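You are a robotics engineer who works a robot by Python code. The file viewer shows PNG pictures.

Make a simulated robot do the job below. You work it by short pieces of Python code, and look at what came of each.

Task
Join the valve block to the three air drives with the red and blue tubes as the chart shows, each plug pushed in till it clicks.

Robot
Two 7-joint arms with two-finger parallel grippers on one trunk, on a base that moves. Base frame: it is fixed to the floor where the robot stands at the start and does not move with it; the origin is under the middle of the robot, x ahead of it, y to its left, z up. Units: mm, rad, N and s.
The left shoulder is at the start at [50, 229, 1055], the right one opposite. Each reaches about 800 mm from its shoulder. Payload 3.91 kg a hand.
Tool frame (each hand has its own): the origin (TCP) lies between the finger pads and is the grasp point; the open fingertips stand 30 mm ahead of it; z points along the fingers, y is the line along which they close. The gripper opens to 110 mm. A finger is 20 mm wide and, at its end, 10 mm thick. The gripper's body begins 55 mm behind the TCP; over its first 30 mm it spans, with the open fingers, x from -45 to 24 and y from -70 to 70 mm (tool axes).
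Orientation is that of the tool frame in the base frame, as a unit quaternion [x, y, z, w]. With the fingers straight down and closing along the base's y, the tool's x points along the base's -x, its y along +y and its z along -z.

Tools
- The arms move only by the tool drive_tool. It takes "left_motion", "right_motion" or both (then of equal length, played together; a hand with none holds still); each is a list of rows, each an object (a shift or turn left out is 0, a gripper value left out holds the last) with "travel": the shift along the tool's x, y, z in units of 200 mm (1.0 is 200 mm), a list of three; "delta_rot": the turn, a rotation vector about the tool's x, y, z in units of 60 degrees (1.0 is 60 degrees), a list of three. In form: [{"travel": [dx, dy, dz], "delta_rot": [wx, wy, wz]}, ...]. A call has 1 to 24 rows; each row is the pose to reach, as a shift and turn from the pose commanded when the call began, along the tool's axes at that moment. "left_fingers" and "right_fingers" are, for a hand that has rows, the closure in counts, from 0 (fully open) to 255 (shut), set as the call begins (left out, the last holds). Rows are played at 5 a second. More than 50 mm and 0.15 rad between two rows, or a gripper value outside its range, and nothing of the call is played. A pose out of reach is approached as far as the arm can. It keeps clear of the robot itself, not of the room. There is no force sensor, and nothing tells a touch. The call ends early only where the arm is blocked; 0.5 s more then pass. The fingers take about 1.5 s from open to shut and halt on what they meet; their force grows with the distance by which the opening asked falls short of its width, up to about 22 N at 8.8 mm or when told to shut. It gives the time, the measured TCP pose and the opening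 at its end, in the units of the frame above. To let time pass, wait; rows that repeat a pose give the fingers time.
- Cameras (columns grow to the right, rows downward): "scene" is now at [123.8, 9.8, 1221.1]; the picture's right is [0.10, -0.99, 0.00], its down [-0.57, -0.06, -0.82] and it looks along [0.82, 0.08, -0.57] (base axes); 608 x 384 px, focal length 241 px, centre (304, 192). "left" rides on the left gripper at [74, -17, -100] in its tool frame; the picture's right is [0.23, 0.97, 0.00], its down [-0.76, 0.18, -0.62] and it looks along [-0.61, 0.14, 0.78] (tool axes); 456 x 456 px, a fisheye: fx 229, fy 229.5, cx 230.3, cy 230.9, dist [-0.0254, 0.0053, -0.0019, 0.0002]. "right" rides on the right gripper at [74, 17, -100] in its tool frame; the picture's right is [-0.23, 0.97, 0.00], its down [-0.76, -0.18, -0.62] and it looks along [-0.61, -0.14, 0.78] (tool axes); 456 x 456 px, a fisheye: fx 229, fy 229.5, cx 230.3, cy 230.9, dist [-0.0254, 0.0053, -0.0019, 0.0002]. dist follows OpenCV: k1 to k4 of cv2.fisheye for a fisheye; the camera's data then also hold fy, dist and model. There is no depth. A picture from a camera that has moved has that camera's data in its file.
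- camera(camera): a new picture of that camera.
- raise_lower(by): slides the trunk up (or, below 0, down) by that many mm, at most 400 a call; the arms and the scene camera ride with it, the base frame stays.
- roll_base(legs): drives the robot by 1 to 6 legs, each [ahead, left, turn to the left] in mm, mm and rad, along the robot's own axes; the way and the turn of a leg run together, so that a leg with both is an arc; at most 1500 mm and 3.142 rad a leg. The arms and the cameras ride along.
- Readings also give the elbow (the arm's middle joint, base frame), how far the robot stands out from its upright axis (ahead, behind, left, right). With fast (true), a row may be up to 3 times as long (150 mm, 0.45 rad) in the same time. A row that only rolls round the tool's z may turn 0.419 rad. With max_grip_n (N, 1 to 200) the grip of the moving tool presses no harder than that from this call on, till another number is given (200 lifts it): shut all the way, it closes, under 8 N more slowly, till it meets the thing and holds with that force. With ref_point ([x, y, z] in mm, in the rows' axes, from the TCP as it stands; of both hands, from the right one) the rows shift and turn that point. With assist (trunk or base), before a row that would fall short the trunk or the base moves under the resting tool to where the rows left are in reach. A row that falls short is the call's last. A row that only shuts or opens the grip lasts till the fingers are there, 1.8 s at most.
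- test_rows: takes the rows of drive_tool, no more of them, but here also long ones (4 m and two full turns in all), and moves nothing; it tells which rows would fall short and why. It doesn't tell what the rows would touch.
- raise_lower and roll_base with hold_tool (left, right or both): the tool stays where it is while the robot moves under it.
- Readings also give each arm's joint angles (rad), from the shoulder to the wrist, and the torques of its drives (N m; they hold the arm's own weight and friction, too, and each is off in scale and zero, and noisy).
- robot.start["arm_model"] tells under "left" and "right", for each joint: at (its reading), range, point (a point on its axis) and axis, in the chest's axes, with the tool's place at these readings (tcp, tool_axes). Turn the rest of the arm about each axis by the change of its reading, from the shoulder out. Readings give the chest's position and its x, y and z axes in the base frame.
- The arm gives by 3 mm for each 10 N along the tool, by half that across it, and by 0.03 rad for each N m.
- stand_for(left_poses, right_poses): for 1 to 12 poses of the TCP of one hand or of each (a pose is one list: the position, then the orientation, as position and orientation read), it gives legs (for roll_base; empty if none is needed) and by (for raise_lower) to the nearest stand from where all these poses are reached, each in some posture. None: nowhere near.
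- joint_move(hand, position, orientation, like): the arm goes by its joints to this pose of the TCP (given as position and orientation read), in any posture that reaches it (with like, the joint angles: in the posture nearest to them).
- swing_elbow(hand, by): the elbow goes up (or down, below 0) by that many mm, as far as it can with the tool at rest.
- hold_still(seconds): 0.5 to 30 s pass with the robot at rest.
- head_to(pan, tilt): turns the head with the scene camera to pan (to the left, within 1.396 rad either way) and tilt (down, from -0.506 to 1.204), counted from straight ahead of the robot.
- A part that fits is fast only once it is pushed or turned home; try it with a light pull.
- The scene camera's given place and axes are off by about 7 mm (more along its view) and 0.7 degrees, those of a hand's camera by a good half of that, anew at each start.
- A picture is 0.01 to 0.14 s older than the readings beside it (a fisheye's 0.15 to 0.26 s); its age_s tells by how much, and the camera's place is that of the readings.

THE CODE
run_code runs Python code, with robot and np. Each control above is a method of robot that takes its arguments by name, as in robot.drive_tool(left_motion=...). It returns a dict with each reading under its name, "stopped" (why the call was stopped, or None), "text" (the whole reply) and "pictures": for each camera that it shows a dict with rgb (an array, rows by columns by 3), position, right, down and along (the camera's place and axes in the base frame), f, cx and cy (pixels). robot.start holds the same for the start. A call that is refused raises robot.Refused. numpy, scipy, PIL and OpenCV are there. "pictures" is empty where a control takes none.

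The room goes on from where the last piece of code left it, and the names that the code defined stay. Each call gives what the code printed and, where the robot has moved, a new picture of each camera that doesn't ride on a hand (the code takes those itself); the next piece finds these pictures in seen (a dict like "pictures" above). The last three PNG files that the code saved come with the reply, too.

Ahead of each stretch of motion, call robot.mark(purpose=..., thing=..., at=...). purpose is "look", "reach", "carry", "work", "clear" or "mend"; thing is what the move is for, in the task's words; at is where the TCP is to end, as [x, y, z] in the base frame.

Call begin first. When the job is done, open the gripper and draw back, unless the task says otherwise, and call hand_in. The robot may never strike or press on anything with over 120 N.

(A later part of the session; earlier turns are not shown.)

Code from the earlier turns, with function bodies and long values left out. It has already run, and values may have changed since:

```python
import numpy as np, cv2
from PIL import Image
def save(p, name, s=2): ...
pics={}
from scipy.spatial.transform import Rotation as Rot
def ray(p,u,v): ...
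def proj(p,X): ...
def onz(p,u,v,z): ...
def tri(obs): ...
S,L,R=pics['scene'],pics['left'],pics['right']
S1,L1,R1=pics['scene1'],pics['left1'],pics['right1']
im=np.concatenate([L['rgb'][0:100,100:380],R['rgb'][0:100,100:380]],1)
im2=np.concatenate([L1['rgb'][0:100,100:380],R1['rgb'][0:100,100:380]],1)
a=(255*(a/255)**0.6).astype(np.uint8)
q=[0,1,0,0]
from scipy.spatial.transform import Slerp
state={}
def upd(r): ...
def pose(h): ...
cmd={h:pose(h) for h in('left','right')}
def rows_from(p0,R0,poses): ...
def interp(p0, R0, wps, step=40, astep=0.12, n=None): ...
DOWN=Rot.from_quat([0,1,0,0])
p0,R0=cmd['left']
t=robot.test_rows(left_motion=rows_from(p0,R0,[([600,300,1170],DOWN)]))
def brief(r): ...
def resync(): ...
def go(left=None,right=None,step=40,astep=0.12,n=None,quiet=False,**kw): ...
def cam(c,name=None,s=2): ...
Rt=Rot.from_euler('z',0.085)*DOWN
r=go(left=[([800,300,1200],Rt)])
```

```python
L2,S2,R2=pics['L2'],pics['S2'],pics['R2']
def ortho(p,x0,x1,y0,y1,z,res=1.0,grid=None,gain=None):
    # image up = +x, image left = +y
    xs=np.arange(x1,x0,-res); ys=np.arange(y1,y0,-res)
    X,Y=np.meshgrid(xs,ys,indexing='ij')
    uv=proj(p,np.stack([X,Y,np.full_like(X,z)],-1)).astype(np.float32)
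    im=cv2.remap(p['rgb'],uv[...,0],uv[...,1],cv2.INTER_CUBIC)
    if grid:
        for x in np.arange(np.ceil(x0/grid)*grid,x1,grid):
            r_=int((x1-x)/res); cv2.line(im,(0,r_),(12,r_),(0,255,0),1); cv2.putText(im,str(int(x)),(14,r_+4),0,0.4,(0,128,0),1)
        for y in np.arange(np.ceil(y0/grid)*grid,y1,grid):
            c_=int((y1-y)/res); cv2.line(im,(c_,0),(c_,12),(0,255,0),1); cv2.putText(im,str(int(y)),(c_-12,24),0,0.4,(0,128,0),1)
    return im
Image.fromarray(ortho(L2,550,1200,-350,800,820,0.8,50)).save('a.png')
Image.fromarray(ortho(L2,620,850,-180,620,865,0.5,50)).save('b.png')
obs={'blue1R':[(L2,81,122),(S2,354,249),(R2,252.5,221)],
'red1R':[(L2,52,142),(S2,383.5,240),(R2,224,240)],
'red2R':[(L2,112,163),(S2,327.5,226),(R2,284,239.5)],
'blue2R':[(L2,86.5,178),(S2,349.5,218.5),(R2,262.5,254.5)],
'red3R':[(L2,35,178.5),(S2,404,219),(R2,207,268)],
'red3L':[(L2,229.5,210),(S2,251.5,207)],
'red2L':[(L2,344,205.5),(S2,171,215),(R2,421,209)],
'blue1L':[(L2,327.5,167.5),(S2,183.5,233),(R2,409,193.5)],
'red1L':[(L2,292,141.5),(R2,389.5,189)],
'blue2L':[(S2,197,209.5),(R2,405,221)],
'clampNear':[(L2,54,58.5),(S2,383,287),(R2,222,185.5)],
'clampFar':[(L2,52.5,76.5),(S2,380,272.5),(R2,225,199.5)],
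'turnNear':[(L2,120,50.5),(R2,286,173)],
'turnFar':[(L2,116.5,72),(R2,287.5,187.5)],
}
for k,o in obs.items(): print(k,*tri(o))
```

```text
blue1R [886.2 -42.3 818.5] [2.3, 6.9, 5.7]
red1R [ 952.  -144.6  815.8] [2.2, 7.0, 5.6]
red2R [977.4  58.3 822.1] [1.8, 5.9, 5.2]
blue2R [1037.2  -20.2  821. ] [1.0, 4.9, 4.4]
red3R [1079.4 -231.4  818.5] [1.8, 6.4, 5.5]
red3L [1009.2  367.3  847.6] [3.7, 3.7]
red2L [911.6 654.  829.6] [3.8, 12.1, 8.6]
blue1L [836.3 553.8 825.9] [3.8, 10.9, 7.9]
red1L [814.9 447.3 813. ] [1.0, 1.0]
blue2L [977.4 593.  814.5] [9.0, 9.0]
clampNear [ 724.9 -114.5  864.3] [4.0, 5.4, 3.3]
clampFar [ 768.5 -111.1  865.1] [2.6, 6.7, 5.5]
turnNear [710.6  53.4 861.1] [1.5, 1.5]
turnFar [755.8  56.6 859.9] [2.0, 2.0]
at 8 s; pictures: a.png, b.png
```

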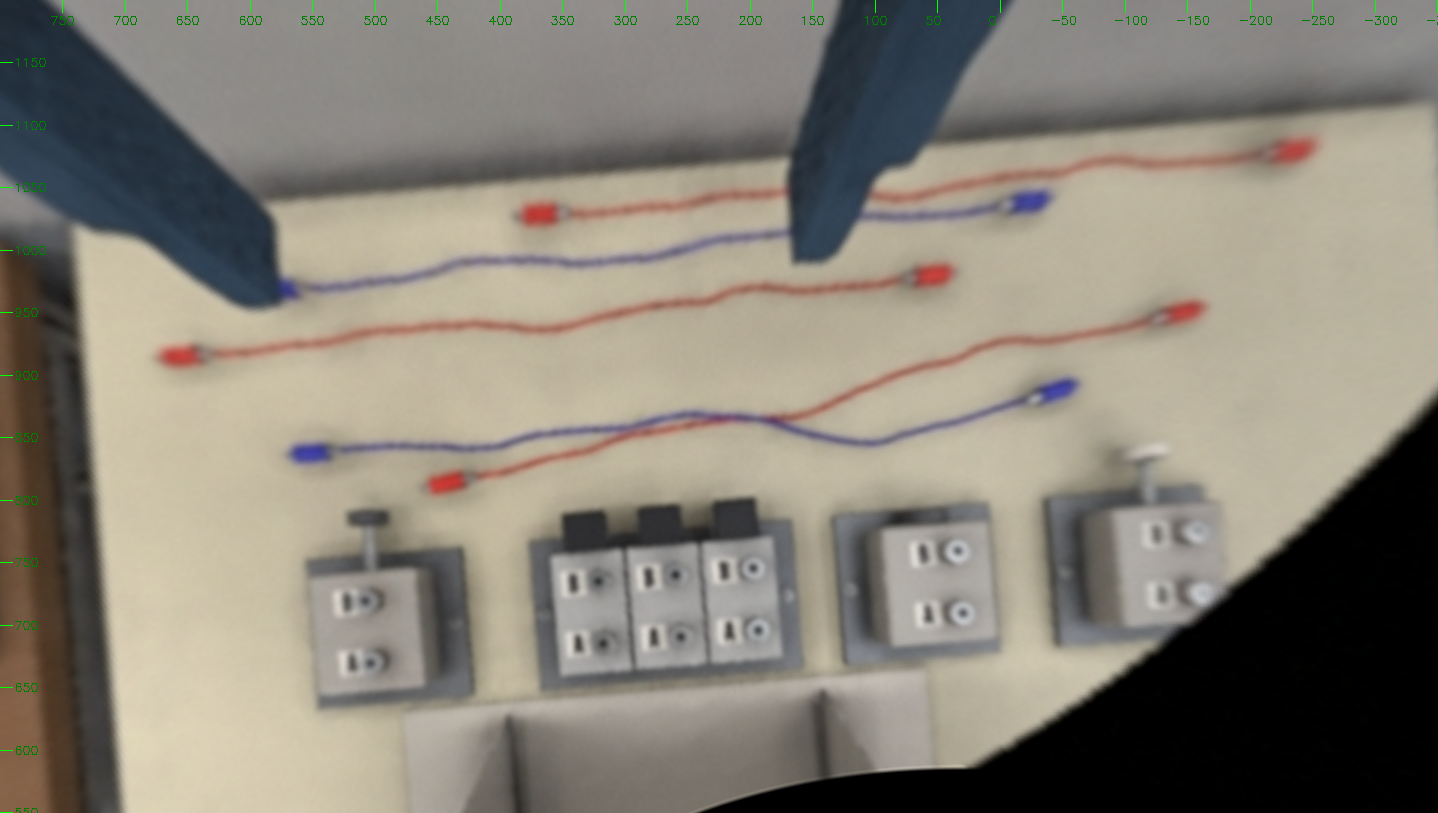

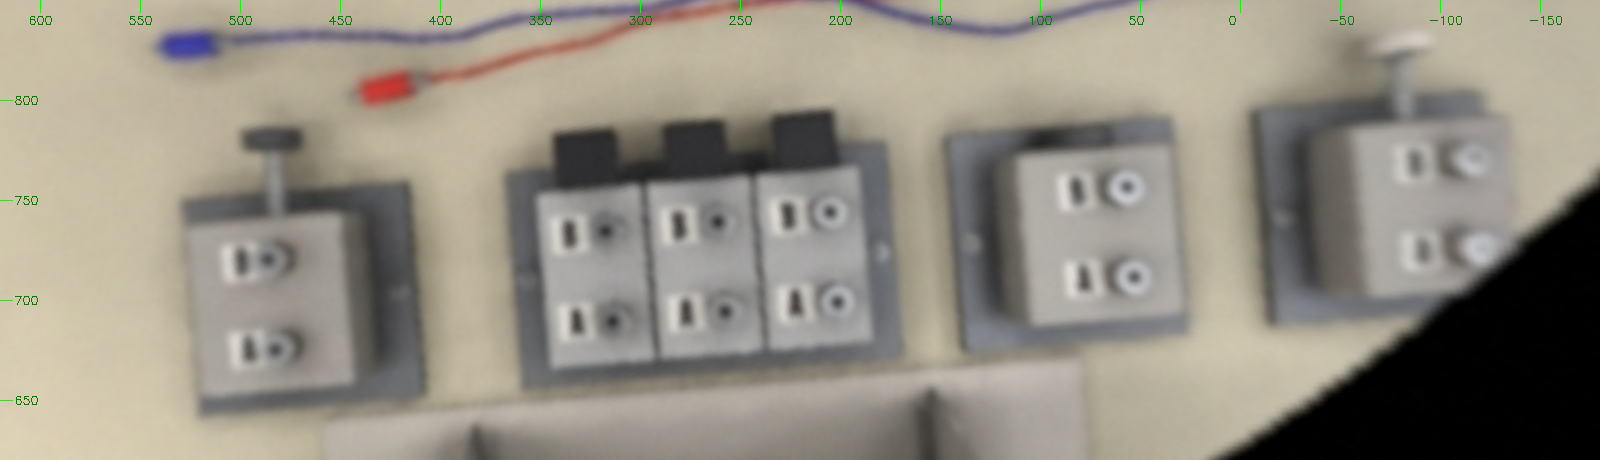

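```python
import time
AM=robot.start['arm_model']
def fk(h,q):
    m=AM[h]; Rr=np.eye(3); t=np.zeros(3); pts=[]; axs=[]
    for i in range(7):
        p=np.array(m['point'][i]); a=np.array(m['axis'][i]); a=a/np.linalg.norm(a)
        pts.append(Rr@p+t); axs.append(Rr@a)
        d=q[i]-m['at'][i]; K=np.array([[0,-a[2],a[1]],[a[2],0,-a[0]],[-a[1],a[0],0]])
        Ri=np.eye(3)+np.sin(d)*K+(1-np.cos(d))*K@K
        t=t+Rr@(p-Ri@p); Rr=Rr@Ri
    return Rr@np.array(m['tcp'])+t, Rr@np.array(m['tool_axes']).T, np.array(pts), np.array(axs)
def chest(): return np.array(state['chest position']), np.array(state['chest axes']).T
c,C=chest()
for h in('left','right'):
    p,Rm,pts,axs=fk(h,state[h+'_joint angles']); print(h,c+C@p,state[h+'_position'],c+C@pts[3],state[h+'_elbow'])
def toolR(az,pitch,roll=0):
    # az: azimuth of tool +x (camera side), deg; pitch: tool z leans toward az by this angle from straight down, deg
    a=np.radians(az); u=np.array([np.cos(a),np.sin(a),0]); t=np.radians(pitch)
    z=np.sin(t)*u+np.array([0,0,-np.cos(t)]); x=np.cos(t)*u+np.array([0,0,np.sin(t)])
    Rr=Rot.from_matrix(np.stack([x,np.cross(z,x),z],1))
    return Rot.from_rotvec(np.radians(roll)*u)*Rr
def P7(p,Rr): return list(map(float,p))+Rr.as_quat().tolist()
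bx,by_,bh=state['robot x, y, heading']
def standq(**k):
    r=robot.stand_for(**k)
    if r.get('legs') is None: return r['text']
    x,y,h=state['robot x, y, heading']
    for a,l,t in r['legs']:
        x+=a*np.cos(h)-l*np.sin(h); y+=a*np.sin(h)+l*np.cos(h); h+=t
    edge=(402-x)*0.9964-y*0.085
    return f"base {x:.0f},{y:.0f} hd {np.degrees(h):.0f} chest {state['chest position'][2]+r['by']:.0f} edge gap {edge:.0f}"
for P in ([850,-100,840],[900,-100,840],[940,-100,840],[980,-100,840],[1020,-100,840],[1060,-100,840],[860,250,1000],[900,250,1000],[940,250,1000],[980,250,1000],[1020,250,1000]):
    print(P,standq(right_poses=[P7(P,toolR(0,0))]))
```

```text
left [ 801.   298.  1199.6] [799.0, 299.2, 1198.5] [ 504.3  323.1 1348.8] [505.8, 326.1, 1350.0]
right [ 528.2  -65.7 1302.5] [527.0, -65.6, 1302.7] [ 527.7 -333.9 1355.8] [528.9, -334.3, 1353.4]
[850, -100, 840] base 181,8 hd 35 chest 1073 edge gap 219
[900, -100, 840] base 181,8 hd 65 chest 1073 edge gap 219
[940, -100, 840] base 187,-67 hd 65 chest 1073 edge gap 220
[980, -100, 840] base 187,-67 hd 65 chest 1073 edge gap 220
[1020, -100, 840] legs: None
by: None
[1060, -100, 840] legs: None
by: None
[860, 250, 1000] base 181,8 hd 95 chest 1273 edge gap 219
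[900, 250, 1000] base 175,83 hd 95 chest 1173 edge gap 219
[940, 250, 1000] base 175,83 hd 95 chest 1173 edge gap 219
[980, 250, 1000] legs: None
by: None
[1020, 250, 1000] legs: None
by: None
at 8 s; pictures: scene
```

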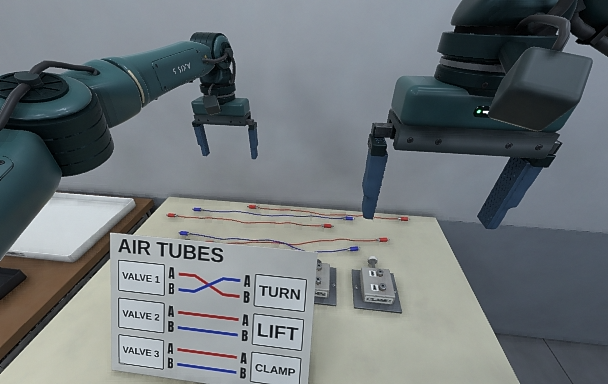

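```python
print('TL',tri([(S,97.5,101),(S1,139,191),(S2,110.5,233)]))
print('TR',tri([(S,306.3,105.8),(S1,304,195),(S2,317,252.5),(L1,164,237)]))
TH=0.085; U=np.array([np.cos(TH),np.sin(TH),0]); V=np.array([-np.sin(TH),np.cos(TH),0]); Z=np.array([0,0,1.])
def uvz(P): P=np.asarray(P,float); return np.stack([P@U,P@V,P[...,2]],-1)
print(uvz(np.array([[582,477,1095],[622,60,1088],[445,480,820],[475,50,820],[668,60,815],[632,475,815]])))
def seg2(P,a,b):
    d=b-a; t=np.clip(((P-a)@d)/(d@d),0,1); return np.linalg.norm(P-a-t[...,None]*d,axis=-1)
CH=np.array([[476,815],[626,1092],[670,815.]]); CHV=(5,442)
def d_chart(P):
    Q=uvz(P); w=Q[...,[0,2]]
    d=np.minimum.reduce([seg2(w,CH[i],CH[(i+1)%3]) for i in range(3)])
    s=[ (CH[(i+1)%3][0]-CH[i][0])*(w[...,1]-CH[i][1])-(CH[(i+1)%3][1]-CH[i][1])*(w[...,0]-CH[i][0]) for i in range(3)]
    ins=(s[0]<0)&(s[1]<0)&(s[2]<0); d=np.where(ins,0,d)
    dv=np.maximum(0,np.maximum(CHV[0]-Q[...,1],Q[...,1]-CHV[1]))
    return np.hypot(d,dv)
def arm_clear(Sh,E,W):
    t=np.linspace(0,1,16)[:,None]
    P=np.concatenate([Sh+(E-Sh)*t,E+(W-E)*t]); rad=np.concatenate([np.full(16,55.),np.linspace(55,42,16)])
    return (d_chart(P)-rad).min(), (P[:,2]-815-rad).min()
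def ik(h,p,Rm,q0,Et=None,it=60):
    q=np.array(q0,float)
    for _ in range(it):
        pp,RR,pts,axs=fk(h,q)
        e=np.concatenate([p-pp,200*Rot.from_matrix(Rm@RR.T).as_rotvec()])
        J=np.concatenate([np.cross(axs,pp-pts).T,200*axs.T])
        if Et is not None:
            Je=np.cross(axs,pts[3]-pts).T.copy(); Je[:,3:]=0
            J2=np.concatenate([J,0.2*Je]); e2=np.concatenate([e,0.2*(Et-pts[3])])
        else: J2,e2=J,e
        dq=np.linalg.solve(J2.T@J2+25*np.eye(7),J2.T@e2)
        dq*=min(1,0.4/max(1e-9,abs(dq).max())); q+=dq
        rg=np.array(AM[h]['range']); q=np.clip(q,rg[:,0],rg[:,1])
        if abs(dq).max()<1e-4: break
    return q,np.linalg.norm(e)
LU,LF=310.0,300.7
def elbow_at(Sh,W,sw,h):
    d=np.linalg.norm(W-Sh); n=(W-Sh)/d
    if d>LU+LF: return None
    a=(LU**2-LF**2+d*d)/(2*d); rr=np.sqrt(LU**2-a*a)
    up=Z-n*n[2]; up/=np.linalg.norm(up); out=np.cross(up,n)*(1 if h=='left' else -1)
    s=np.radians(sw); return Sh+a*n+rr*(np.cos(s)*up+np.sin(s)*out)   # sw 0 = up, 90 = outward
def study(h,stand,p,Rr,sws=(0,30,60,90),show=True,q0=None):
    x,y,hd,zc=stand; C=Rot.from_euler('z',hd,degrees=True).as_matrix(); c=np.array([x,y,zc])
    Sh=c+C@np.array([50,229 if h=='left' else -229,0]); Rm=Rr.as_matrix(); W=np.asarray(p,float)-190*Rm[:,2]
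    out=[]; txt=f"d={np.linalg.norm(W-Sh):.0f}"
    for sw in sws:
        E=elbow_at(Sh,W,sw,h)
        if E is None: break
        best=None
        for qq in ([q0] if q0 is not None else [[1.6,0.5,-1.8,1.0,-1.2,1.2,0.0],[1.6,0.5,-1.8,1.0,-1.2,1.2,2.0],[1.6,0.5,-1.8,1.0,-1.2,1.2,-2.0]]):
            q,e=ik(h,C.T@(p-c),C.T@Rm,qq,C.T@(E-c))
            ee=np.linalg.norm(c+C@fk(h,q)[2][3]-E)
            if best is None or e+0.2*ee<best[1]+0.2*best[2]: best=(q,e,ee)
            if e<1 and ee<8: break
        q,e,ee=best
        cl=arm_clear(Sh,E,W); out.append((sw,q,e,cl))
        txt+=f"\n    sw{sw} clr {cl[0]:.0f}/{cl[1]:.0f} q {np.round(q,1).tolist()}"+(f" ERR {e:.0f}/{ee:.0f}" if e>1.5 or ee>10 else '')
    if show: print(txt)
    return out
def base_at(v,gap): # table-frame lateral position, gap to the front edge
    P=(400.5-gap)*U+v*V; return P[0],P[1]
TT=40
def Rpick(az,roll=0): return toolR(az,90-TT,roll)
def Rins(az): return toolR(az,-TT)
def tcp_for(G,Rr): return np.asarray(G,float)-Rr.apply([-4,0,25])
ports={'LA':(675,483),'LB':(720,486),'1A':(689,314),'1B':(735,318),'2A':(694,258),'2B':(739,262),'3A':(699,202),'3B':(744,205),'TA':(711,53),'TB':(756,57),'CA':(725,-115),'CB':(770,-111)}
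st=(*base_at(40,195),50,1275); print(st)
for k,az in (('1A',-30),('1B',-30),('3A',-30),('TA',-30),('CB',-30)):
    Rr=Rins(az); print(k,end=' '); study('right',st,tcp_for([*ports[k],880],Rr),Rr)
```

```text
TL (array([ 579.9,  474.1, 1096.7]), [0.7, 1.0, 0.6])
TR (array([ 617.8,   60.6, 1087.3]), [4.4, 0.9, 3.4, 4.4])
[[ 620.4  425.9 1095. ]
 [ 624.8    7.  1088. ]
 [ 484.1  440.5  820. ]
 [ 477.5    9.5  820. ]
 [ 670.7    3.1  815. ]
 [ 670.   419.6  815. ]]
(np.float64(201.36217079812403), np.float64(57.30206079598811), 50, 1275)
1A d=551
    sw0 clr 90/185 q [1.8, 0.4, -2.6, 1.2, 0.6, 1.0, 0.6] ERR 273/69
    sw30 clr 97/185 q [1.6, 0.5, -2.6, 1.0, 0.1, 1.0, 0.9] ERR 54/3
    sw60 clr 84/185 q [1.4, 0.7, -2.1, 1.0, -0.5, 1.0, 1.2]
    sw90 clr 50/185 q [1.1, 0.7, -1.4, 1.0, -1.0, 1.2, 1.4]
1B d=587
    sw0 clr 83/185 q [1.6, 0.4, -2.6, 0.8, 0.5, 1.2, 0.8] ERR 212/44
    sw30 clr 85/185 q [1.5, 0.5, -2.6, 0.7, 0.1, 1.2, 0.9] ERR 18/1
    sw60 clr 65/185 q [1.3, 0.6, -2.0, 0.7, -0.5, 1.2, 1.1]
    sw90 clr 35/185 q [1.1, 0.6, -1.4, 0.7, -1.0, 1.3, 1.3]
3A d=508
    sw0 clr 111/185 q [2.1, 0.7, -2.6, 1.7, 0.3, 0.9, 0.5] ERR 346/120
    sw30 clr 114/185 q [1.7, 0.8, -2.6, 1.3, 0.0, 0.9, 0.8] ERR 111/11
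    sw60 clr 106/185 q [1.4, 1.0, -2.1, 1.3, -0.6, 1.0, 1.2]
    sw90 clr 91/185 q [0.8, 1.0, -1.2, 1.3, -1.1, 1.2, 1.4]
TA d=485
    sw0 clr 143/185 q [1.4, 1.4, -2.1, 1.6, -0.8, 1.0, 1.0] ERR 82/194
    sw30 clr 158/185 q [1.8, 1.6, -2.3, 1.8, -1.0, 1.1, 1.1] ERR 252/156
    sw60 clr 162/185 q [1.1, 1.4, -1.9, 1.4, -0.8, 1.1, 1.0]
    sw90 clr 156/185 q [0.0, 1.2, -0.4, 1.4, -1.2, 1.4, 1.2]
CB d=552
    sw0 clr 189/185 q [2.6, 1.8, -2.3, 1.4, -0.9, 1.7, 0.8] ERR 416/162
    sw30 clr 208/185 q [1.7, 1.4, -2.6, 1.0, -0.4, 1.3, 0.4] ERR 86/8
    sw60 clr 214/185 q [0.0, 1.4, -0.7, 1.0, -0.8, 1.5, 0.6]
    sw90 clr 208/185 q [-0.3, 1.2, 0.1, 1.0, -1.3, 1.7, 0.8]
at 8 s; pictures: none, as the robot has not moved
```

```python
plugs={'fbR':(466,-270,-85),'b1R':(888,-44,-72),'r1R':(950,-147,-78),'r2R':(980,55,-84),'b2R':(1038,-22,-82),'r3R':(1081,-234,-80),'r1L':(813,442,104),'b1L':(837,552,93),'r2L':(915,655,92),'b2L':(968,580,90),'r3L':(1028,367,92)}
def chk(h,st,G,Rr,name='',sws=(60,90)):
    print(name,end=' '); return study(h,st,tcp_for(G,Rr),Rr,sws)
for v,hd,zc in ((40,50,1200),(0,65,1100)):
    st=(*base_at(v,195),hd,zc); print('---',st)
    for k in('fbR','b1R','r1R','r3R'):
        x,y,az=plugs[k]; chk('right',st,[x,y,822],Rpick(az),k)
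    for az in (90,60,30): chk('right',st,[900,50,822],Rpick(az),'trail%d'%az)
    chk('right',st,[1038,-22,822],toolR(98,20),'b2R lean')
    chk('right',st,[1081,-234,822],toolR(-80,20,-10),'r3R lean')
    chk('right',st,[1030,30,818],toolR(45,45),'b2 tube')
    chk('right',st,[1072,-130,818],toolR(-40,45),'r3 tube')
print('now')
st=(181,8,4.6,1274)
chk('right',st,[466,-270,822],Rpick(-85),'fbR',(60,90,120))
for k,az in (('TA',-60),('TA',-120),('CB',-60),('CB',-120)): chk('right',st,[*ports[k],880],Rins(az),k+str(az))
```

```text
--- (np.float64(201.36217079812403), np.float64(57.30206079598811), 50, 1200)
fbR d=247
    sw60 clr 140/106 q [-1.2, 0.4, 0.2, 2.5, -2.9, 1.9, 2.5] ERR 137/50
    sw90 clr 140/106 q [-1.2, -0.1, 0.4, 2.5, -2.9, 1.9, 2.0] ERR 204/15
b1R d=516
    sw60 clr 99/106 q [1.3, 1.0, -2.1, 1.3, -2.0, 1.6, 2.6]
    sw90 clr 93/106 q [0.7, 1.0, -1.1, 1.3, -2.5, 1.8, 2.4]
r1R d=563
    sw60 clr 112/106 q [1.2, 1.1, -1.8, 0.9, -2.1, 1.5, 2.3]
    sw90 clr 117/106 q [0.7, 1.1, -0.9, 0.9, -2.6, 1.6, 2.1]
r3R d=686
trail90 d=549
    sw60 clr 162/106 q [0.7, 1.4, -1.4, 1.0, -0.2, 0.9, -1.9]
    sw90 clr 165/106 q [0.0, 1.2, -0.3, 1.0, -0.8, 1.0, -1.6]
trail60 d=475
    sw60 clr 183/106 q [-0.1, 1.5, -0.6, 1.5, -2.9, -0.2, 1.3] ERR 37/3
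    sw90 clr 183/106 q [-0.5, 1.1, 0.1, 1.5, -1.3, 0.4, -0.8]
trail30 d=424
    sw60 clr 104/106 q [0.7, 1.5, -1.4, 1.7, -0.1, -0.5, -1.3]
    sw90 clr 104/106 q [-0.4, 1.2, 0.0, 1.7, -2.9, 0.6, 1.1]
b2R lean d=663
r3R lean d=725
b2 tube d=564
    sw60 clr 142/116 q [1.0, 1.3, -1.7, 0.9, -0.4, 0.3, -1.1]
    sw90 clr 145/116 q [0.4, 1.2, -0.6, 0.9, -1.3, 0.5, -0.7]
r3 tube d=594
    sw60 clr 100/116 q [1.1, 1.1, -1.7, 0.6, -2.1, 0.8, 1.6]
    sw90 clr 101/116 q [0.8, 1.0, -1.0, 0.6, -2.6, 1.0, 1.5]
--- (np.float64(204.75807811022068), np.float64(17.446473815896493), 65, 1100)
fbR d=157
    sw60 clr 138/106 q [1.7, 2.6, -2.6, 2.5, -2.9, 2.0, 2.4] ERR 168/273
    sw90 clr 138/106 q [1.9, 2.6, -2.6, 2.5, -2.9, 2.0, 2.0] ERR 244/379
b1R d=451
    sw60 clr 87/106 q [2.3, 1.5, -2.6, 1.6, -2.0, 1.8, 2.6] ERR 3/21
    sw90 clr 95/106 q [-0.2, 1.4, -0.1, 1.6, -2.4, 2.0, 2.4] ERR 6/1
r1R d=504
    sw60 clr 103/106 q [0.3, 1.7, -0.9, 1.3, -2.0, 1.6, 2.3]
    sw90 clr 107/106 q [2.5, 1.8, -2.6, 1.3, -2.5, 1.9, 2.1] ERR 42/4
r3R d=636
trail90 d=492
    sw60 clr 129/106 q [1.3, 1.9, -1.9, 1.4, -0.3, 0.8, -1.7]
    sw90 clr 129/106 q [2.1, 2.1, -2.2, 1.4, -0.9, 1.0, -1.4]
trail60 d=413
    sw60 clr 136/106 q [1.2, 2.0, -1.9, 1.8, -0.5, 0.2, -1.1]
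    sw90 clr 136/106 q [1.9, 2.2, -2.1, 1.8, -1.5, 0.5, -0.5]
trail30 d=354
    sw60 clr 104/106 q [1.1, 2.0, -1.8, 2.0, -2.9, 0.5, 1.7] ERR 17/1
    sw90 clr 104/106 q [1.9, 2.2, -2.2, 2.0, -2.6, 0.7, 0.9]
b2R lean d=621
r3R lean d=686
b2 tube d=509
    sw60 clr 121/116 q [1.1, 1.8, -1.7, 1.3, -0.8, 0.3, -0.6]
    sw90 clr 121/116 q [2.2, 1.9, -2.3, 1.3, -1.5, 0.6, -0.3]
r3 tube d=539
    sw60 clr 103/116 q [0.5, 1.6, -1.1, 1.1, -2.2, 1.0, 1.7]
    sw90 clr 105/116 q [2.6, 1.8, -2.6, 1.1, -2.5, 1.2, 1.5] ERR 45/4
now
fbR d=386
    sw60 clr 140/106 q [1.3, 0.4, -2.5, 1.9, -2.0, 1.6, -2.9]
    sw90 clr 140/106 q [0.9, 0.6, -2.0, 1.9, -2.4, 2.0, -3.0] ERR 24/1
    sw120 clr 140/106 q [0.4, 0.7, -1.3, 1.9, -2.9, 2.0, 2.7] ERR 52/1
TA-60 d=599
    sw60 clr 138/185 q [1.3, 0.0, -2.2, 0.5, -0.4, 1.2, 1.2]
    sw90 clr 140/185 q [1.2, 0.1, -1.6, 0.5, -0.9, 1.3, 1.3]
TA-120 d=478
    sw60 clr 86/185 q [1.5, 0.3, -2.3, 1.5, -2.3, 0.2, -2.3]
    sw90 clr 86/185 q [1.2, 0.5, -1.7, 1.5, -2.1, 0.5, -2.9]
CB-60 d=635
CB-120 d=507
    sw60 clr 258/185 q [1.4, 0.7, -2.2, 1.3, -0.7, 0.3, 2.1]
    sw90 clr 258/185 q [1.0, 0.8, -1.5, 1.3, -1.5, 0.6, 2.5]
at 8 s; pictures: none, as the robot has not moved
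```

```python
import itertools
CAMT={'right':dict(p=np.array([74,17,-100.]),r=np.array([-0.227,0.974,0]),d=np.array([-0.762,-0.178,-0.623]),a=np.array([-0.607,-0.141,0.782])),
      'left':dict(p=np.array([74,-17,-100.]),r=np.array([0.227,0.974,0]),d=np.array([-0.762,0.178,-0.623]),a=np.array([-0.607,0.141,0.782]))}
def drawbox(im,p,pts,s,col,off=(0,0)):
    uv=(proj(p,pts)-np.array(off))*s
    for i in range(8):
        for b in(1,2,4):
            if not i&b: cv2.line(im,tuple(int(x) for x in uv[i]),tuple(int(x) for x in uv[i|b]),col,1,cv2.LINE_AA)
def overlay(p,h,s,box):
    P,Rr=pose(h); ct=CAMT[h]
    x0,y0,x1,y1=box
    im=np.array(Image.fromarray(p['rgb'][y0:y1,x0:x1]).resize(((x1-x0)*s,(y1-y0)*s),Image.LANCZOS))
    im=(255*(im/255.)**0.65).astype(np.uint8).copy()
    pts=np.array([ct['p']+a*ct['r']+b*ct['d']+c*ct['a'] for a,b,c in itertools.product((-16,16),(-16,16),(-28,0))])
    print(pts.min(0),pts.max(0))
    drawbox(im,p,P+Rr.apply(pts),s,(255,255,0),(x0,y0))
    drawbox(im,p,P+Rr.apply(np.array(list(itertools.product((-45,24),(-70,70),(-85,-55.))))),s,(255,0,0),(x0,y0))
    w=state[h+'_width']/2
    for sg in(1,-1): drawbox(im,p,P+Rr.apply(np.array(list(itertools.product((-10,10),(sg*w,sg*(w+10)),(0,30.))))),s,(0,255,0),(x0,y0))
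    return im
Image.fromarray(overlay(S2,'right',4,(350,0,608,250))).save('a.png')
Image.fromarray(overlay(S2,'left',7,(130,20,280,170))).save('b.png')
```

```text
[  58.2   -1.4 -131.9] [106.8  39.4 -90. ]
[  58.2  -39.4 -131.9] [106.8   1.4 -90. ]
at 8 s; pictures: a.png, b.png
```

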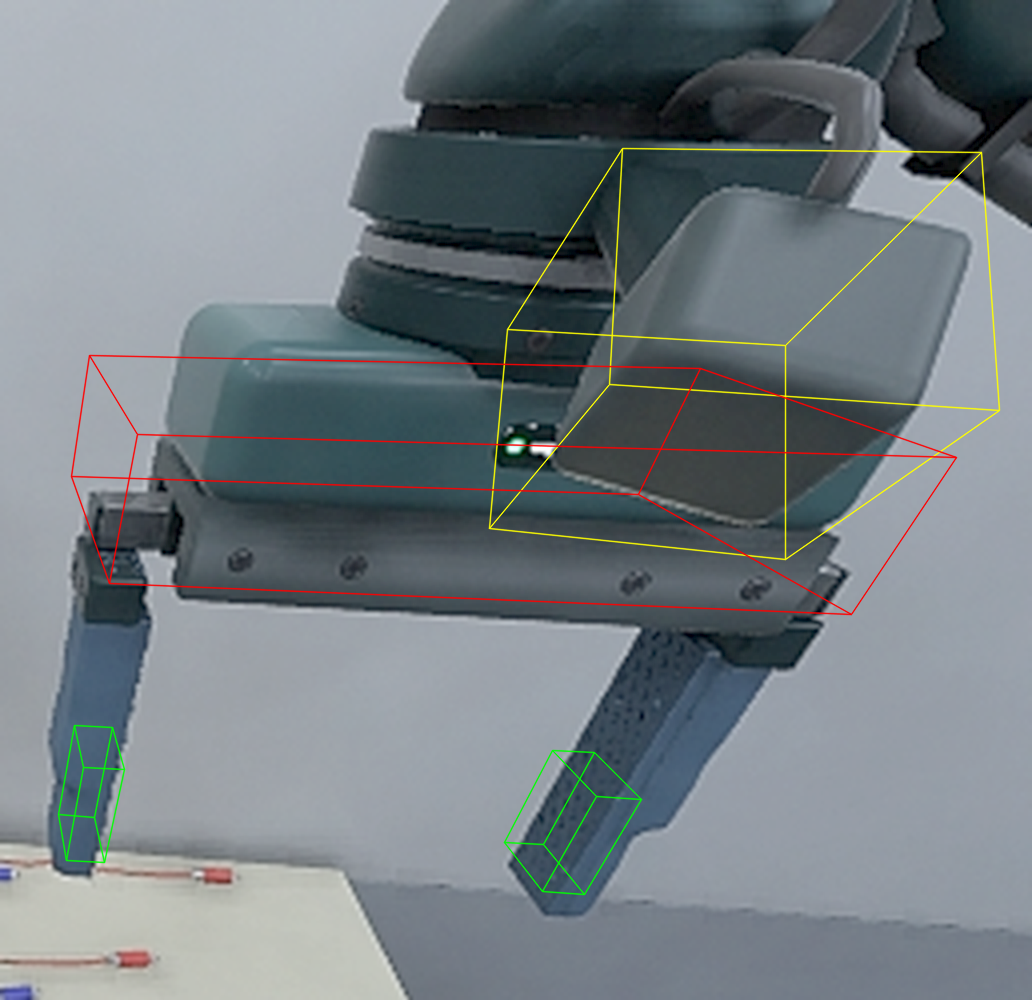

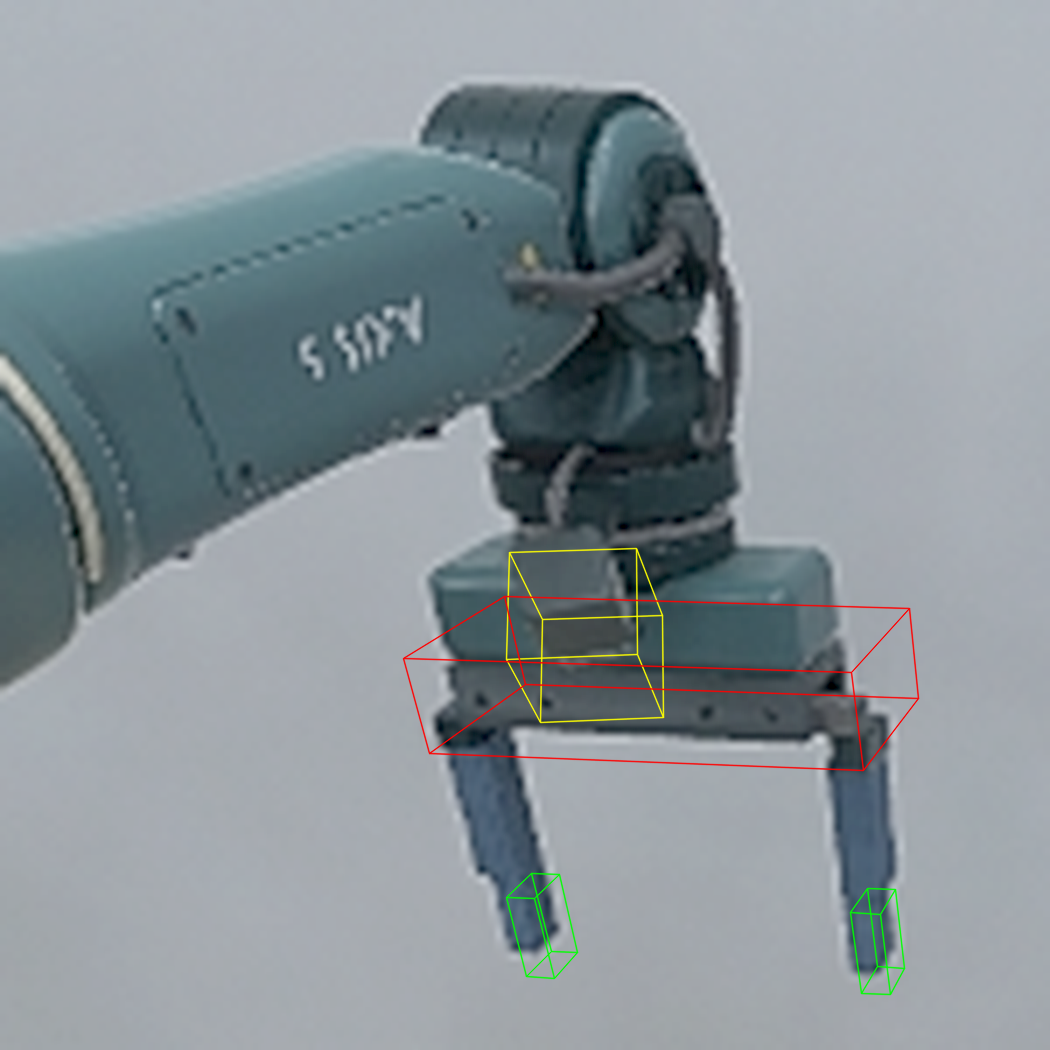

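```python
st=(183.6,7.2,4.66,1273.3); ql=state['left_joint angles']
for P in ([725,275,1100],[725,275,1040],[722,275,970],[705,275,935],[692,275,910]):
    for az in (185,):
        print(P,az,end=' '); study('left',st,np.array(P,float),toolR(az,0),(35,45,60,90),q0=ql)
def swivel(h):
    c,C=chest(); Sh=c+C@np.array([50,229 if h=='left' else -229,0]); P,Rr=pose(h); W=P-190*Rr.apply([0,0,1]); E=np.array(state[h+'_elbow'])
    n=(W-Sh)/np.linalg.norm(W-Sh); up=Z-n*n[2]; up/=np.linalg.norm(up); out=np.cross(up,n)*(1 if h=='left' else -1)
    cl=arm_clear(Sh,E,W)
    return f"{h} swivel {np.degrees(np.arctan2((E-Sh)@out,(E-Sh)@up)):.0f} d {np.linalg.norm(W-Sh):.0f} clear {cl[0]:.0f}/{cl[1]:.0f}"
print(swivel('left'),swivel('right'))
```

```text
[725, 275, 1100] 185 d=512
    sw35 clr 188/403 q [2.1, 0.3, -2.6, 1.3, -0.7, 1.1, -2.7] ERR 26/1
    sw45 clr 186/403 q [2.1, 0.4, -2.5, 1.3, -0.9, 1.2, -2.6]
    sw60 clr 179/403 q [2.0, 0.5, -2.2, 1.3, -1.1, 1.3, -2.5]
    sw90 clr 145/403 q [1.6, 0.6, -1.6, 1.3, -1.6, 1.6, -2.5]
[725, 275, 1040] 185 d=513
    sw35 clr 138/373 q [2.0, 0.3, -2.6, 1.3, -0.8, 1.0, -2.7] ERR 26/1
    sw45 clr 136/373 q [2.0, 0.4, -2.5, 1.3, -0.9, 1.1, -2.6]
    sw60 clr 129/373 q [1.8, 0.5, -2.2, 1.3, -1.2, 1.2, -2.5]
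    sw90 clr 100/373 q [1.5, 0.6, -1.6, 1.3, -1.6, 1.5, -2.5]
[722, 275, 970] 185 d=521
    sw35 clr 83/303 q [1.9, 0.3, -2.6, 1.2, -0.8, 0.9, -2.7] ERR 24/1
    sw45 clr 80/303 q [1.8, 0.4, -2.5, 1.2, -1.0, 1.0, -2.6]
    sw60 clr 72/303 q [1.7, 0.5, -2.2, 1.2, -1.3, 1.1, -2.5]
    sw90 clr 45/303 q [1.4, 0.6, -1.6, 1.2, -1.7, 1.4, -2.5]
[705, 275, 935] 185 d=513
    sw35 clr 50/268 q [1.8, 0.3, -2.6, 1.3, -0.9, 0.8, -2.6] ERR 29/1
    sw45 clr 47/268 q [1.8, 0.4, -2.5, 1.3, -1.1, 0.9, -2.5]
    sw60 clr 39/268 q [1.6, 0.5, -2.2, 1.3, -1.3, 1.0, -2.5]
    sw90 clr 14/268 q [1.3, 0.6, -1.6, 1.3, -1.8, 1.3, -2.5]
[692, 275, 910] 185 d=509
    sw35 clr 27/243 q [1.8, 0.3, -2.6, 1.3, -0.9, 0.7, -2.6] ERR 32/2
    sw45 clr 23/243 q [1.7, 0.4, -2.5, 1.3, -1.1, 0.8, -2.5]
    sw60 clr 16/243 q [1.6, 0.5, -2.2, 1.3, -1.4, 1.0, -2.4]
    sw90 clr -9/243 q [1.2, 0.6, -1.6, 1.3, -1.8, 1.3, -2.4]
left swivel 73 d 598 clear 216/403 right swivel 100 d 383 clear 378/403
at 8 s; pictures: none, as the robot has not moved
```

```python
from scipy.optimize import least_squares
from scipy import ndimage as ndi
for k,n in (('scene','S0'),('left','L0'),('right','R0'),('scene1','S1'),('left1','L1'),('right1','R1')): pics[n]=pics[k]
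def colmap(rgb,col):
    a=rgb.astype(float)
    return a[...,0]-np.maximum(a[...,1],a[...,2]) if col=='r' else a[...,2]-np.maximum(a[...,0],a[...,1])
def blob(p,u,v,col,rad=12):
    m=colmap(p['rgb'],col); u0,v0=int(round(u)),int(round(v))
    x0,y0=max(0,u0-rad),max(0,v0-rad); w=m[y0:v0+rad+1,x0:u0+rad+1]
    w4=cv2.resize(w,None,fx=4,fy=4,interpolation=cv2.INTER_CUBIC)
    c=w4[(v0-y0)*4-8:(v0-y0)*4+12,(u0-x0)*4-8:(u0-x0)*4+12].max(); bg=np.median(w4)
    b=w4>(bg+0.55*(c-bg))
    dt=ndi.distance_transform_edt(b); rr=max(2,int(0.6*dt.max()))
    b=cv2.morphologyEx(b.astype(np.uint8),cv2.MORPH_OPEN,cv2.getStructuringElement(cv2.MORPH_ELLIPSE,(2*rr+1,2*rr+1)))
    lab,n=ndi.label(b); l=lab[(v0-y0)*4+2,(u0-x0)*4+2] or (np.bincount(lab[lab>0]).argmax())
    yy,xx=np.nonzero(lab==l)
    return x0+(xx.mean()+0.5)/4-0.5, y0+(yy.mean()+0.5)/4-0.5
OB={'b1R':{'L2':(81,122),'S2':(354,249),'R2':(252.5,221),'S1':(335,211),'S0':(340,162),'R1':(278,260),'L1':(151,240)},
'r1R':{'L2':(52,142),'S2':(383.5,240),'R2':(224,240)},
'r2R':{'L2':(112,163),'S2':(327.5,226),'R2':(284,239.5),'S1':(312,195.5),'S0':(314,149),'L1':(172,259)},
'b2R':{'L2':(86.5,178),'S2':(349.5,218.5),'R2':(262.5,254.5),'S1':(330,189),'S0':(334,144),'L1':(156,265)},
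'r3R':{'L2':(35,178.5),'S2':(404,219),'R2':(207,268)},
'r3L':{'L2':(229.5,210),'S2':(251.5,207),'S1':(245,184.5),'L1':(239,278)},
'r2L':{'L2':(344,205.5),'S2':(171,215),'R2':(421,209),'L1':(304,270),'R1':(424,232)},
'b1L':{'L2':(327.5,167.5),'S2':(183.5,233),'R2':(409,193.5),'L1':(291,255),'R1':(409,243.5)},
'r1L':{'L2':(292,141.5),'R2':(389.5,189)},
'b2L':{'S2':(197,209.5),'R2':(405,221),'S1':(196,188.5),'L1':(285,275)},
'bfL':{'S0':(154.5,262.5),'S1':(184.5,319),'R0':(435,143.5),'L0':(295,177.5),'R1':(384,117.5),'L1':(277.5,148),'R2':(373,64)},
'bfR':{'S0':(458,271),'S1':(423.5,326.5),'R0':(160,209),'R1':(181,165.5),'L1':(96,133),'R2':(146.5,98)}}
del OB['b1L']['R1']
for k,o in OB.items():
    for n,(u,v) in o.items(): o[n]=blob(pics[n],u,v,k[0])
CAL={'S':np.zeros(6),'L':np.zeros(6),'R':np.zeros(6)}
def fix(p,c):
    B=np.stack([p['right'],p['down'],p['along']],1); uu,_,vt=np.linalg.svd(B); B=uu@vt
    B2=B@Rot.from_rotvec(c[3:]).as_matrix(); q=dict(p)
    q['position']=np.array(p['position'])+B@c[:3]; q['right'],q['down'],q['along']=B2.T
    return q
def pc(n): return fix(pics[n],CAL[n[0]])
XL={}
def bundle(extra=None,verbose=True):
    names=[k for k in OB if len(OB[k])>=2]
    X0=np.array([XL.get(k,tri([(pc(n),*uv) for n,uv in OB[k].items()])[0]) for k in names])
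    byp={}
    for i,k in enumerate(names):
        for n,uv in OB[k].items(): byp.setdefault(n,[]).append((i,uv))
    pn=list(byp)
    def res(x,split=False):
        cal={c:x[6*i:6*i+6]*np.array([1,1,1,.001,.001,.001]) for i,c in enumerate('SLR')}
        X=x[18:18+3*len(names)].reshape(-1,3); dp=x[18+3*len(names):].reshape(-1,6)
        out=[]; per={}
        for j,n in enumerate(pn):
            idx=[i for i,_ in byp[n]]; uv=np.array([u for _,u in byp[n]])
            e=proj(fix(pics[n],cal[n[0]]+dp[j]*np.array([1,1,1,.001,.001,.001])),X[idx])-uv; per[n]=e
            out.append(e.ravel()/0.35)
        out.append(x[:6]/np.array([4,4,6,8,8,8])); out.append(x[6:18]/np.tile([2.5,2.5,3.5,5,5,5],2))
        out.append((dp/np.array([.4,.4,.4,1.2,1.2,1.2])).ravel())
        zp=[X[i,2] for i,k in enumerate(names) if k[0] in 'rb' and k[2:3] in('L','R')]
        out.append((np.array(zp)-np.mean(zp))/0.3)
        if extra: out.append(extra(cal,dict(zip(names,X))))
        return per if split else np.concatenate(out)
    x0=np.concatenate([np.concatenate([CAL[c]*np.array([1,1,1,1e3,1e3,1e3]) for c in 'SLR']),X0.ravel(),np.zeros(6*len(pn))])
    s=least_squares(res,x0,loss='soft_l1',f_scale=2.0)
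    sd=np.sqrt(np.diag(np.linalg.inv(s.jac.T@s.jac)))
    for i,c in enumerate('SLR'):
        CAL[c]=s.x[6*i:6*i+6]*np.array([1,1,1,.001,.001,.001]); print(c,s.x[6*i:6*i+6],'+-',sd[6*i:6*i+6])
    for i,k in enumerate(names):
        XL[k]=s.x[18+3*i:21+3*i]
        if verbose: print(k,XL[k],sd[18+3*i:21+3*i])
    per=res(s.x,True); print({n:round(float(np.sqrt((e**2).mean())),2) for n,e in per.items()})
    for n,e in per.items():
        for (i,_),ee in zip(byp[n],e):
            if np.linalg.norm(ee)>1.3: print('  outlier',n,names[i],ee)
    return dict(zip(pn,s.x[18+3*len(names):].reshape(-1,6)))
_=bundle()
print('TL',tri([(pc('S0'),97.5,101),(pc('S1'),139,191),(pc('S2'),110.5,233)]))
print('TR',tri([(pc('S0'),306.3,105.8),(pc('S1'),304,195),(pc('S2'),317,252.5),(pc('L1'),164,237)]))
```

```text
S [  2.3  -4.7   7.5 -13.8   5.6 -13.9] +- [2.5 2.3 2.6 2.  2.8 2.2]
L [ 0.4 -2.6 -3.9  0.4  0.   2.6] +- [2.  2.1 2.7 2.4 2.4 2.5]
R [ 1.6  0.   1.6 -2.2  4.7  0.3] +- [2.  2.  2.6 2.5 2.5 2.2]
b1R [879.8 -42.3 827.7] [2.8 2.3 2.6]
r1R [ 941.6 -142.   827.7] [3.  2.6 2.6]
r2R [971.1  55.9 827.8] [2.9 2.4 2.6]
b2R [1029.   -20.3  827.8] [3.1 2.5 2.6]
r3R [1068.9 -229.1  827.7] [3.4 2.9 2.6]
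r3L [1019.9  366.1  827.8] [2.9 2.5 2.6]
r2L [908.2 649.4 827.7] [2.9 3.  2.6]
b1L [831.5 546.7 827.7] [2.7 2.7 2.6]
r1L [807.9 440.  827.7] [2.6 2.4 2.6]
b2L [959.8 571.9 827.7] [3.  2.9 2.6]
bfL [408.5 332.1 827.8] [2.3 2.2 2.6]
bfR [ 458.2 -263.4  827.7] [2.5 2.4 2.6]
{'L2': 0.1, 'S2': 0.09, 'R2': 0.13, 'S1': 0.11, 'S0': 0.08, 'R1': 0.17, 'L1': 0.17, 'R0': 0.2, 'L0': 0.03}
TL (array([ 584.7,  470.6, 1083.3]), [0.4, 0.6, 0.3])
TR (array([ 623.3,   56.8, 1080. ]), [3.1, 1.2, 2.4, 5.4])
at 8 s; pictures: none, as the robot has not moved
```

```python
CH=np.array([[480,820],[628,1083],[670,820.]]); CHV=(0,425)
a=[ortho(pc(n),420,500,-320,-200,828,0.2,20) for n in('R0','S0')]
b=[ortho(pc(n),370,450,270,390,828,0.2,20) for n in('L0','S0')]
Image.fromarray(np.concatenate([np.concatenate(a,1),np.concatenate(b,1)],0)).save('a.png')
def test(left=None,right=None):
    a={}
    for h,w in(('left',left),('right',right)):
        if w is not None: a[h+'_motion']=rows_from(*cmd[h],w)
    t=robot.test_rows(**a)['text']; print(t); return t
G=XL['bfR']; Rr=Rpick(-86)
test(right=[(tcp_for(G+[0,0,80],Rr),Rr),(tcp_for(G,Rr),Rr)])
test(left=[([728,275,1060],toolR(185,0)),([724,275,970],toolR(185,0)),([698,275,915],toolR(185,0))]);
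```

```text
every row is in reach
every row is in reach
at 8 s; pictures: scene, a.png
```

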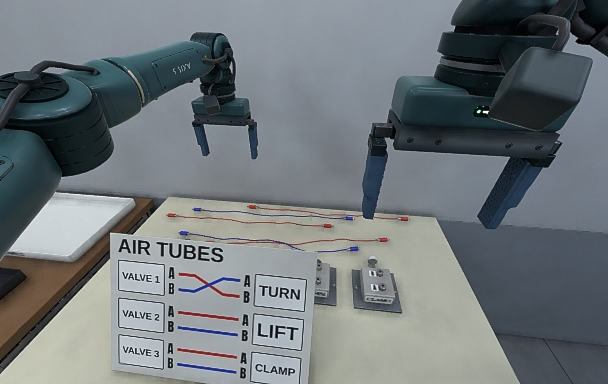

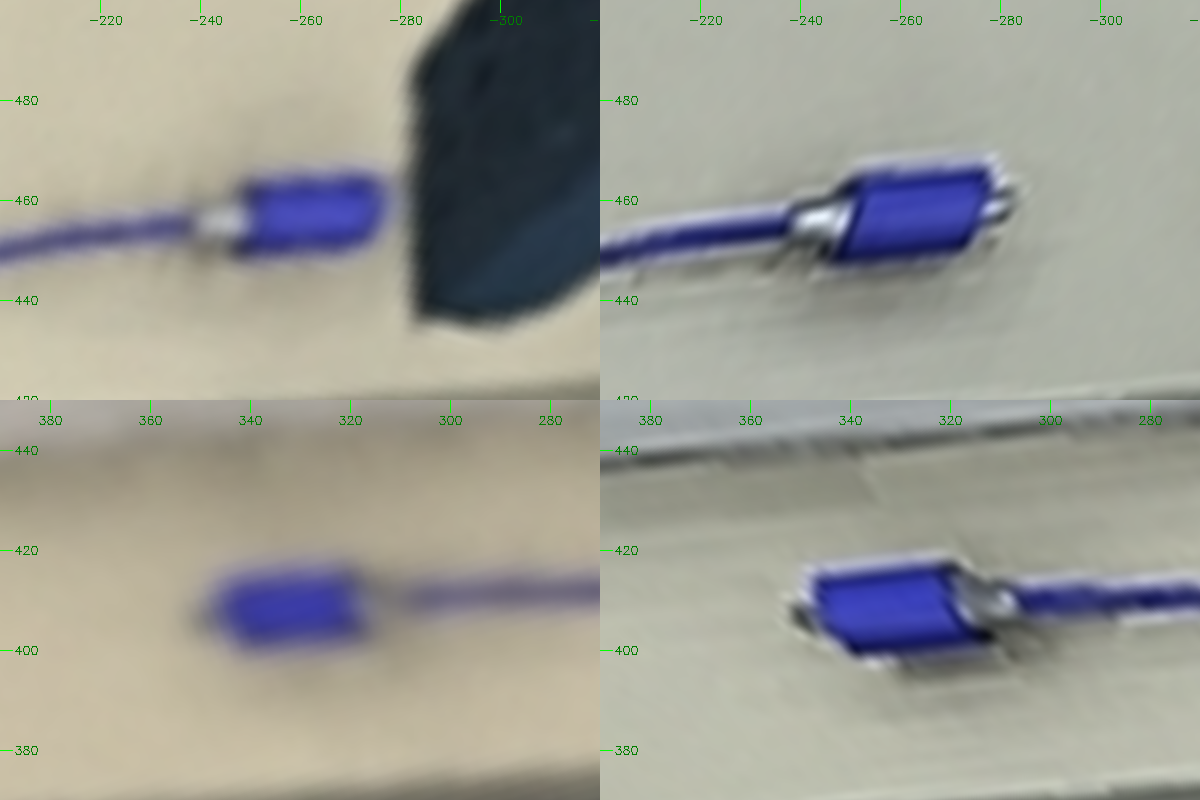

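```python
def cnt(w): return int(round(255*(1-w/110)))
Rr=Rpick(-84); pre=tcp_for(G+[0,0,75],Rr)
robot.mark(purpose="reach",thing="plug of the near blue tube",at=pre.tolist())
r=go(left=[([728,275,1060],toolR(185,0))],right=[(pre,Rr)],right_fingers=cnt(40))
print(swivel('left'),swivel('right'))
cam('left','L3'); cam('right','R3'); cam('scene','S3');
```

```text
left [ 727.4  271.5 1059.1] [-0.041, 0.999, 0.0, 0.001] w 110.1 elbow [470.3, 415.1, 1314.8] q [1.731, 0.571, -1.943, 1.269, -1.353, 1.344, -2.494]
right [ 456.8 -247.1  921.8] [0.674, -0.606, 0.313, 0.283] w 40.8 elbow [547.2, -311.8, 1235.4] q [1.475, 0.433, -2.435, 2.164, -1.939, 1.744, -2.81]
t 11.9 base [181.2, 8.0, 0.081] chest [182.6, 7.8, 1275.8] stopped None
left swivel 72 d 515 clear 146/392 right swivel 63 d 321 clear 165/187
at 12 s; pictures: scene, left.png, right.png, scene.png
```

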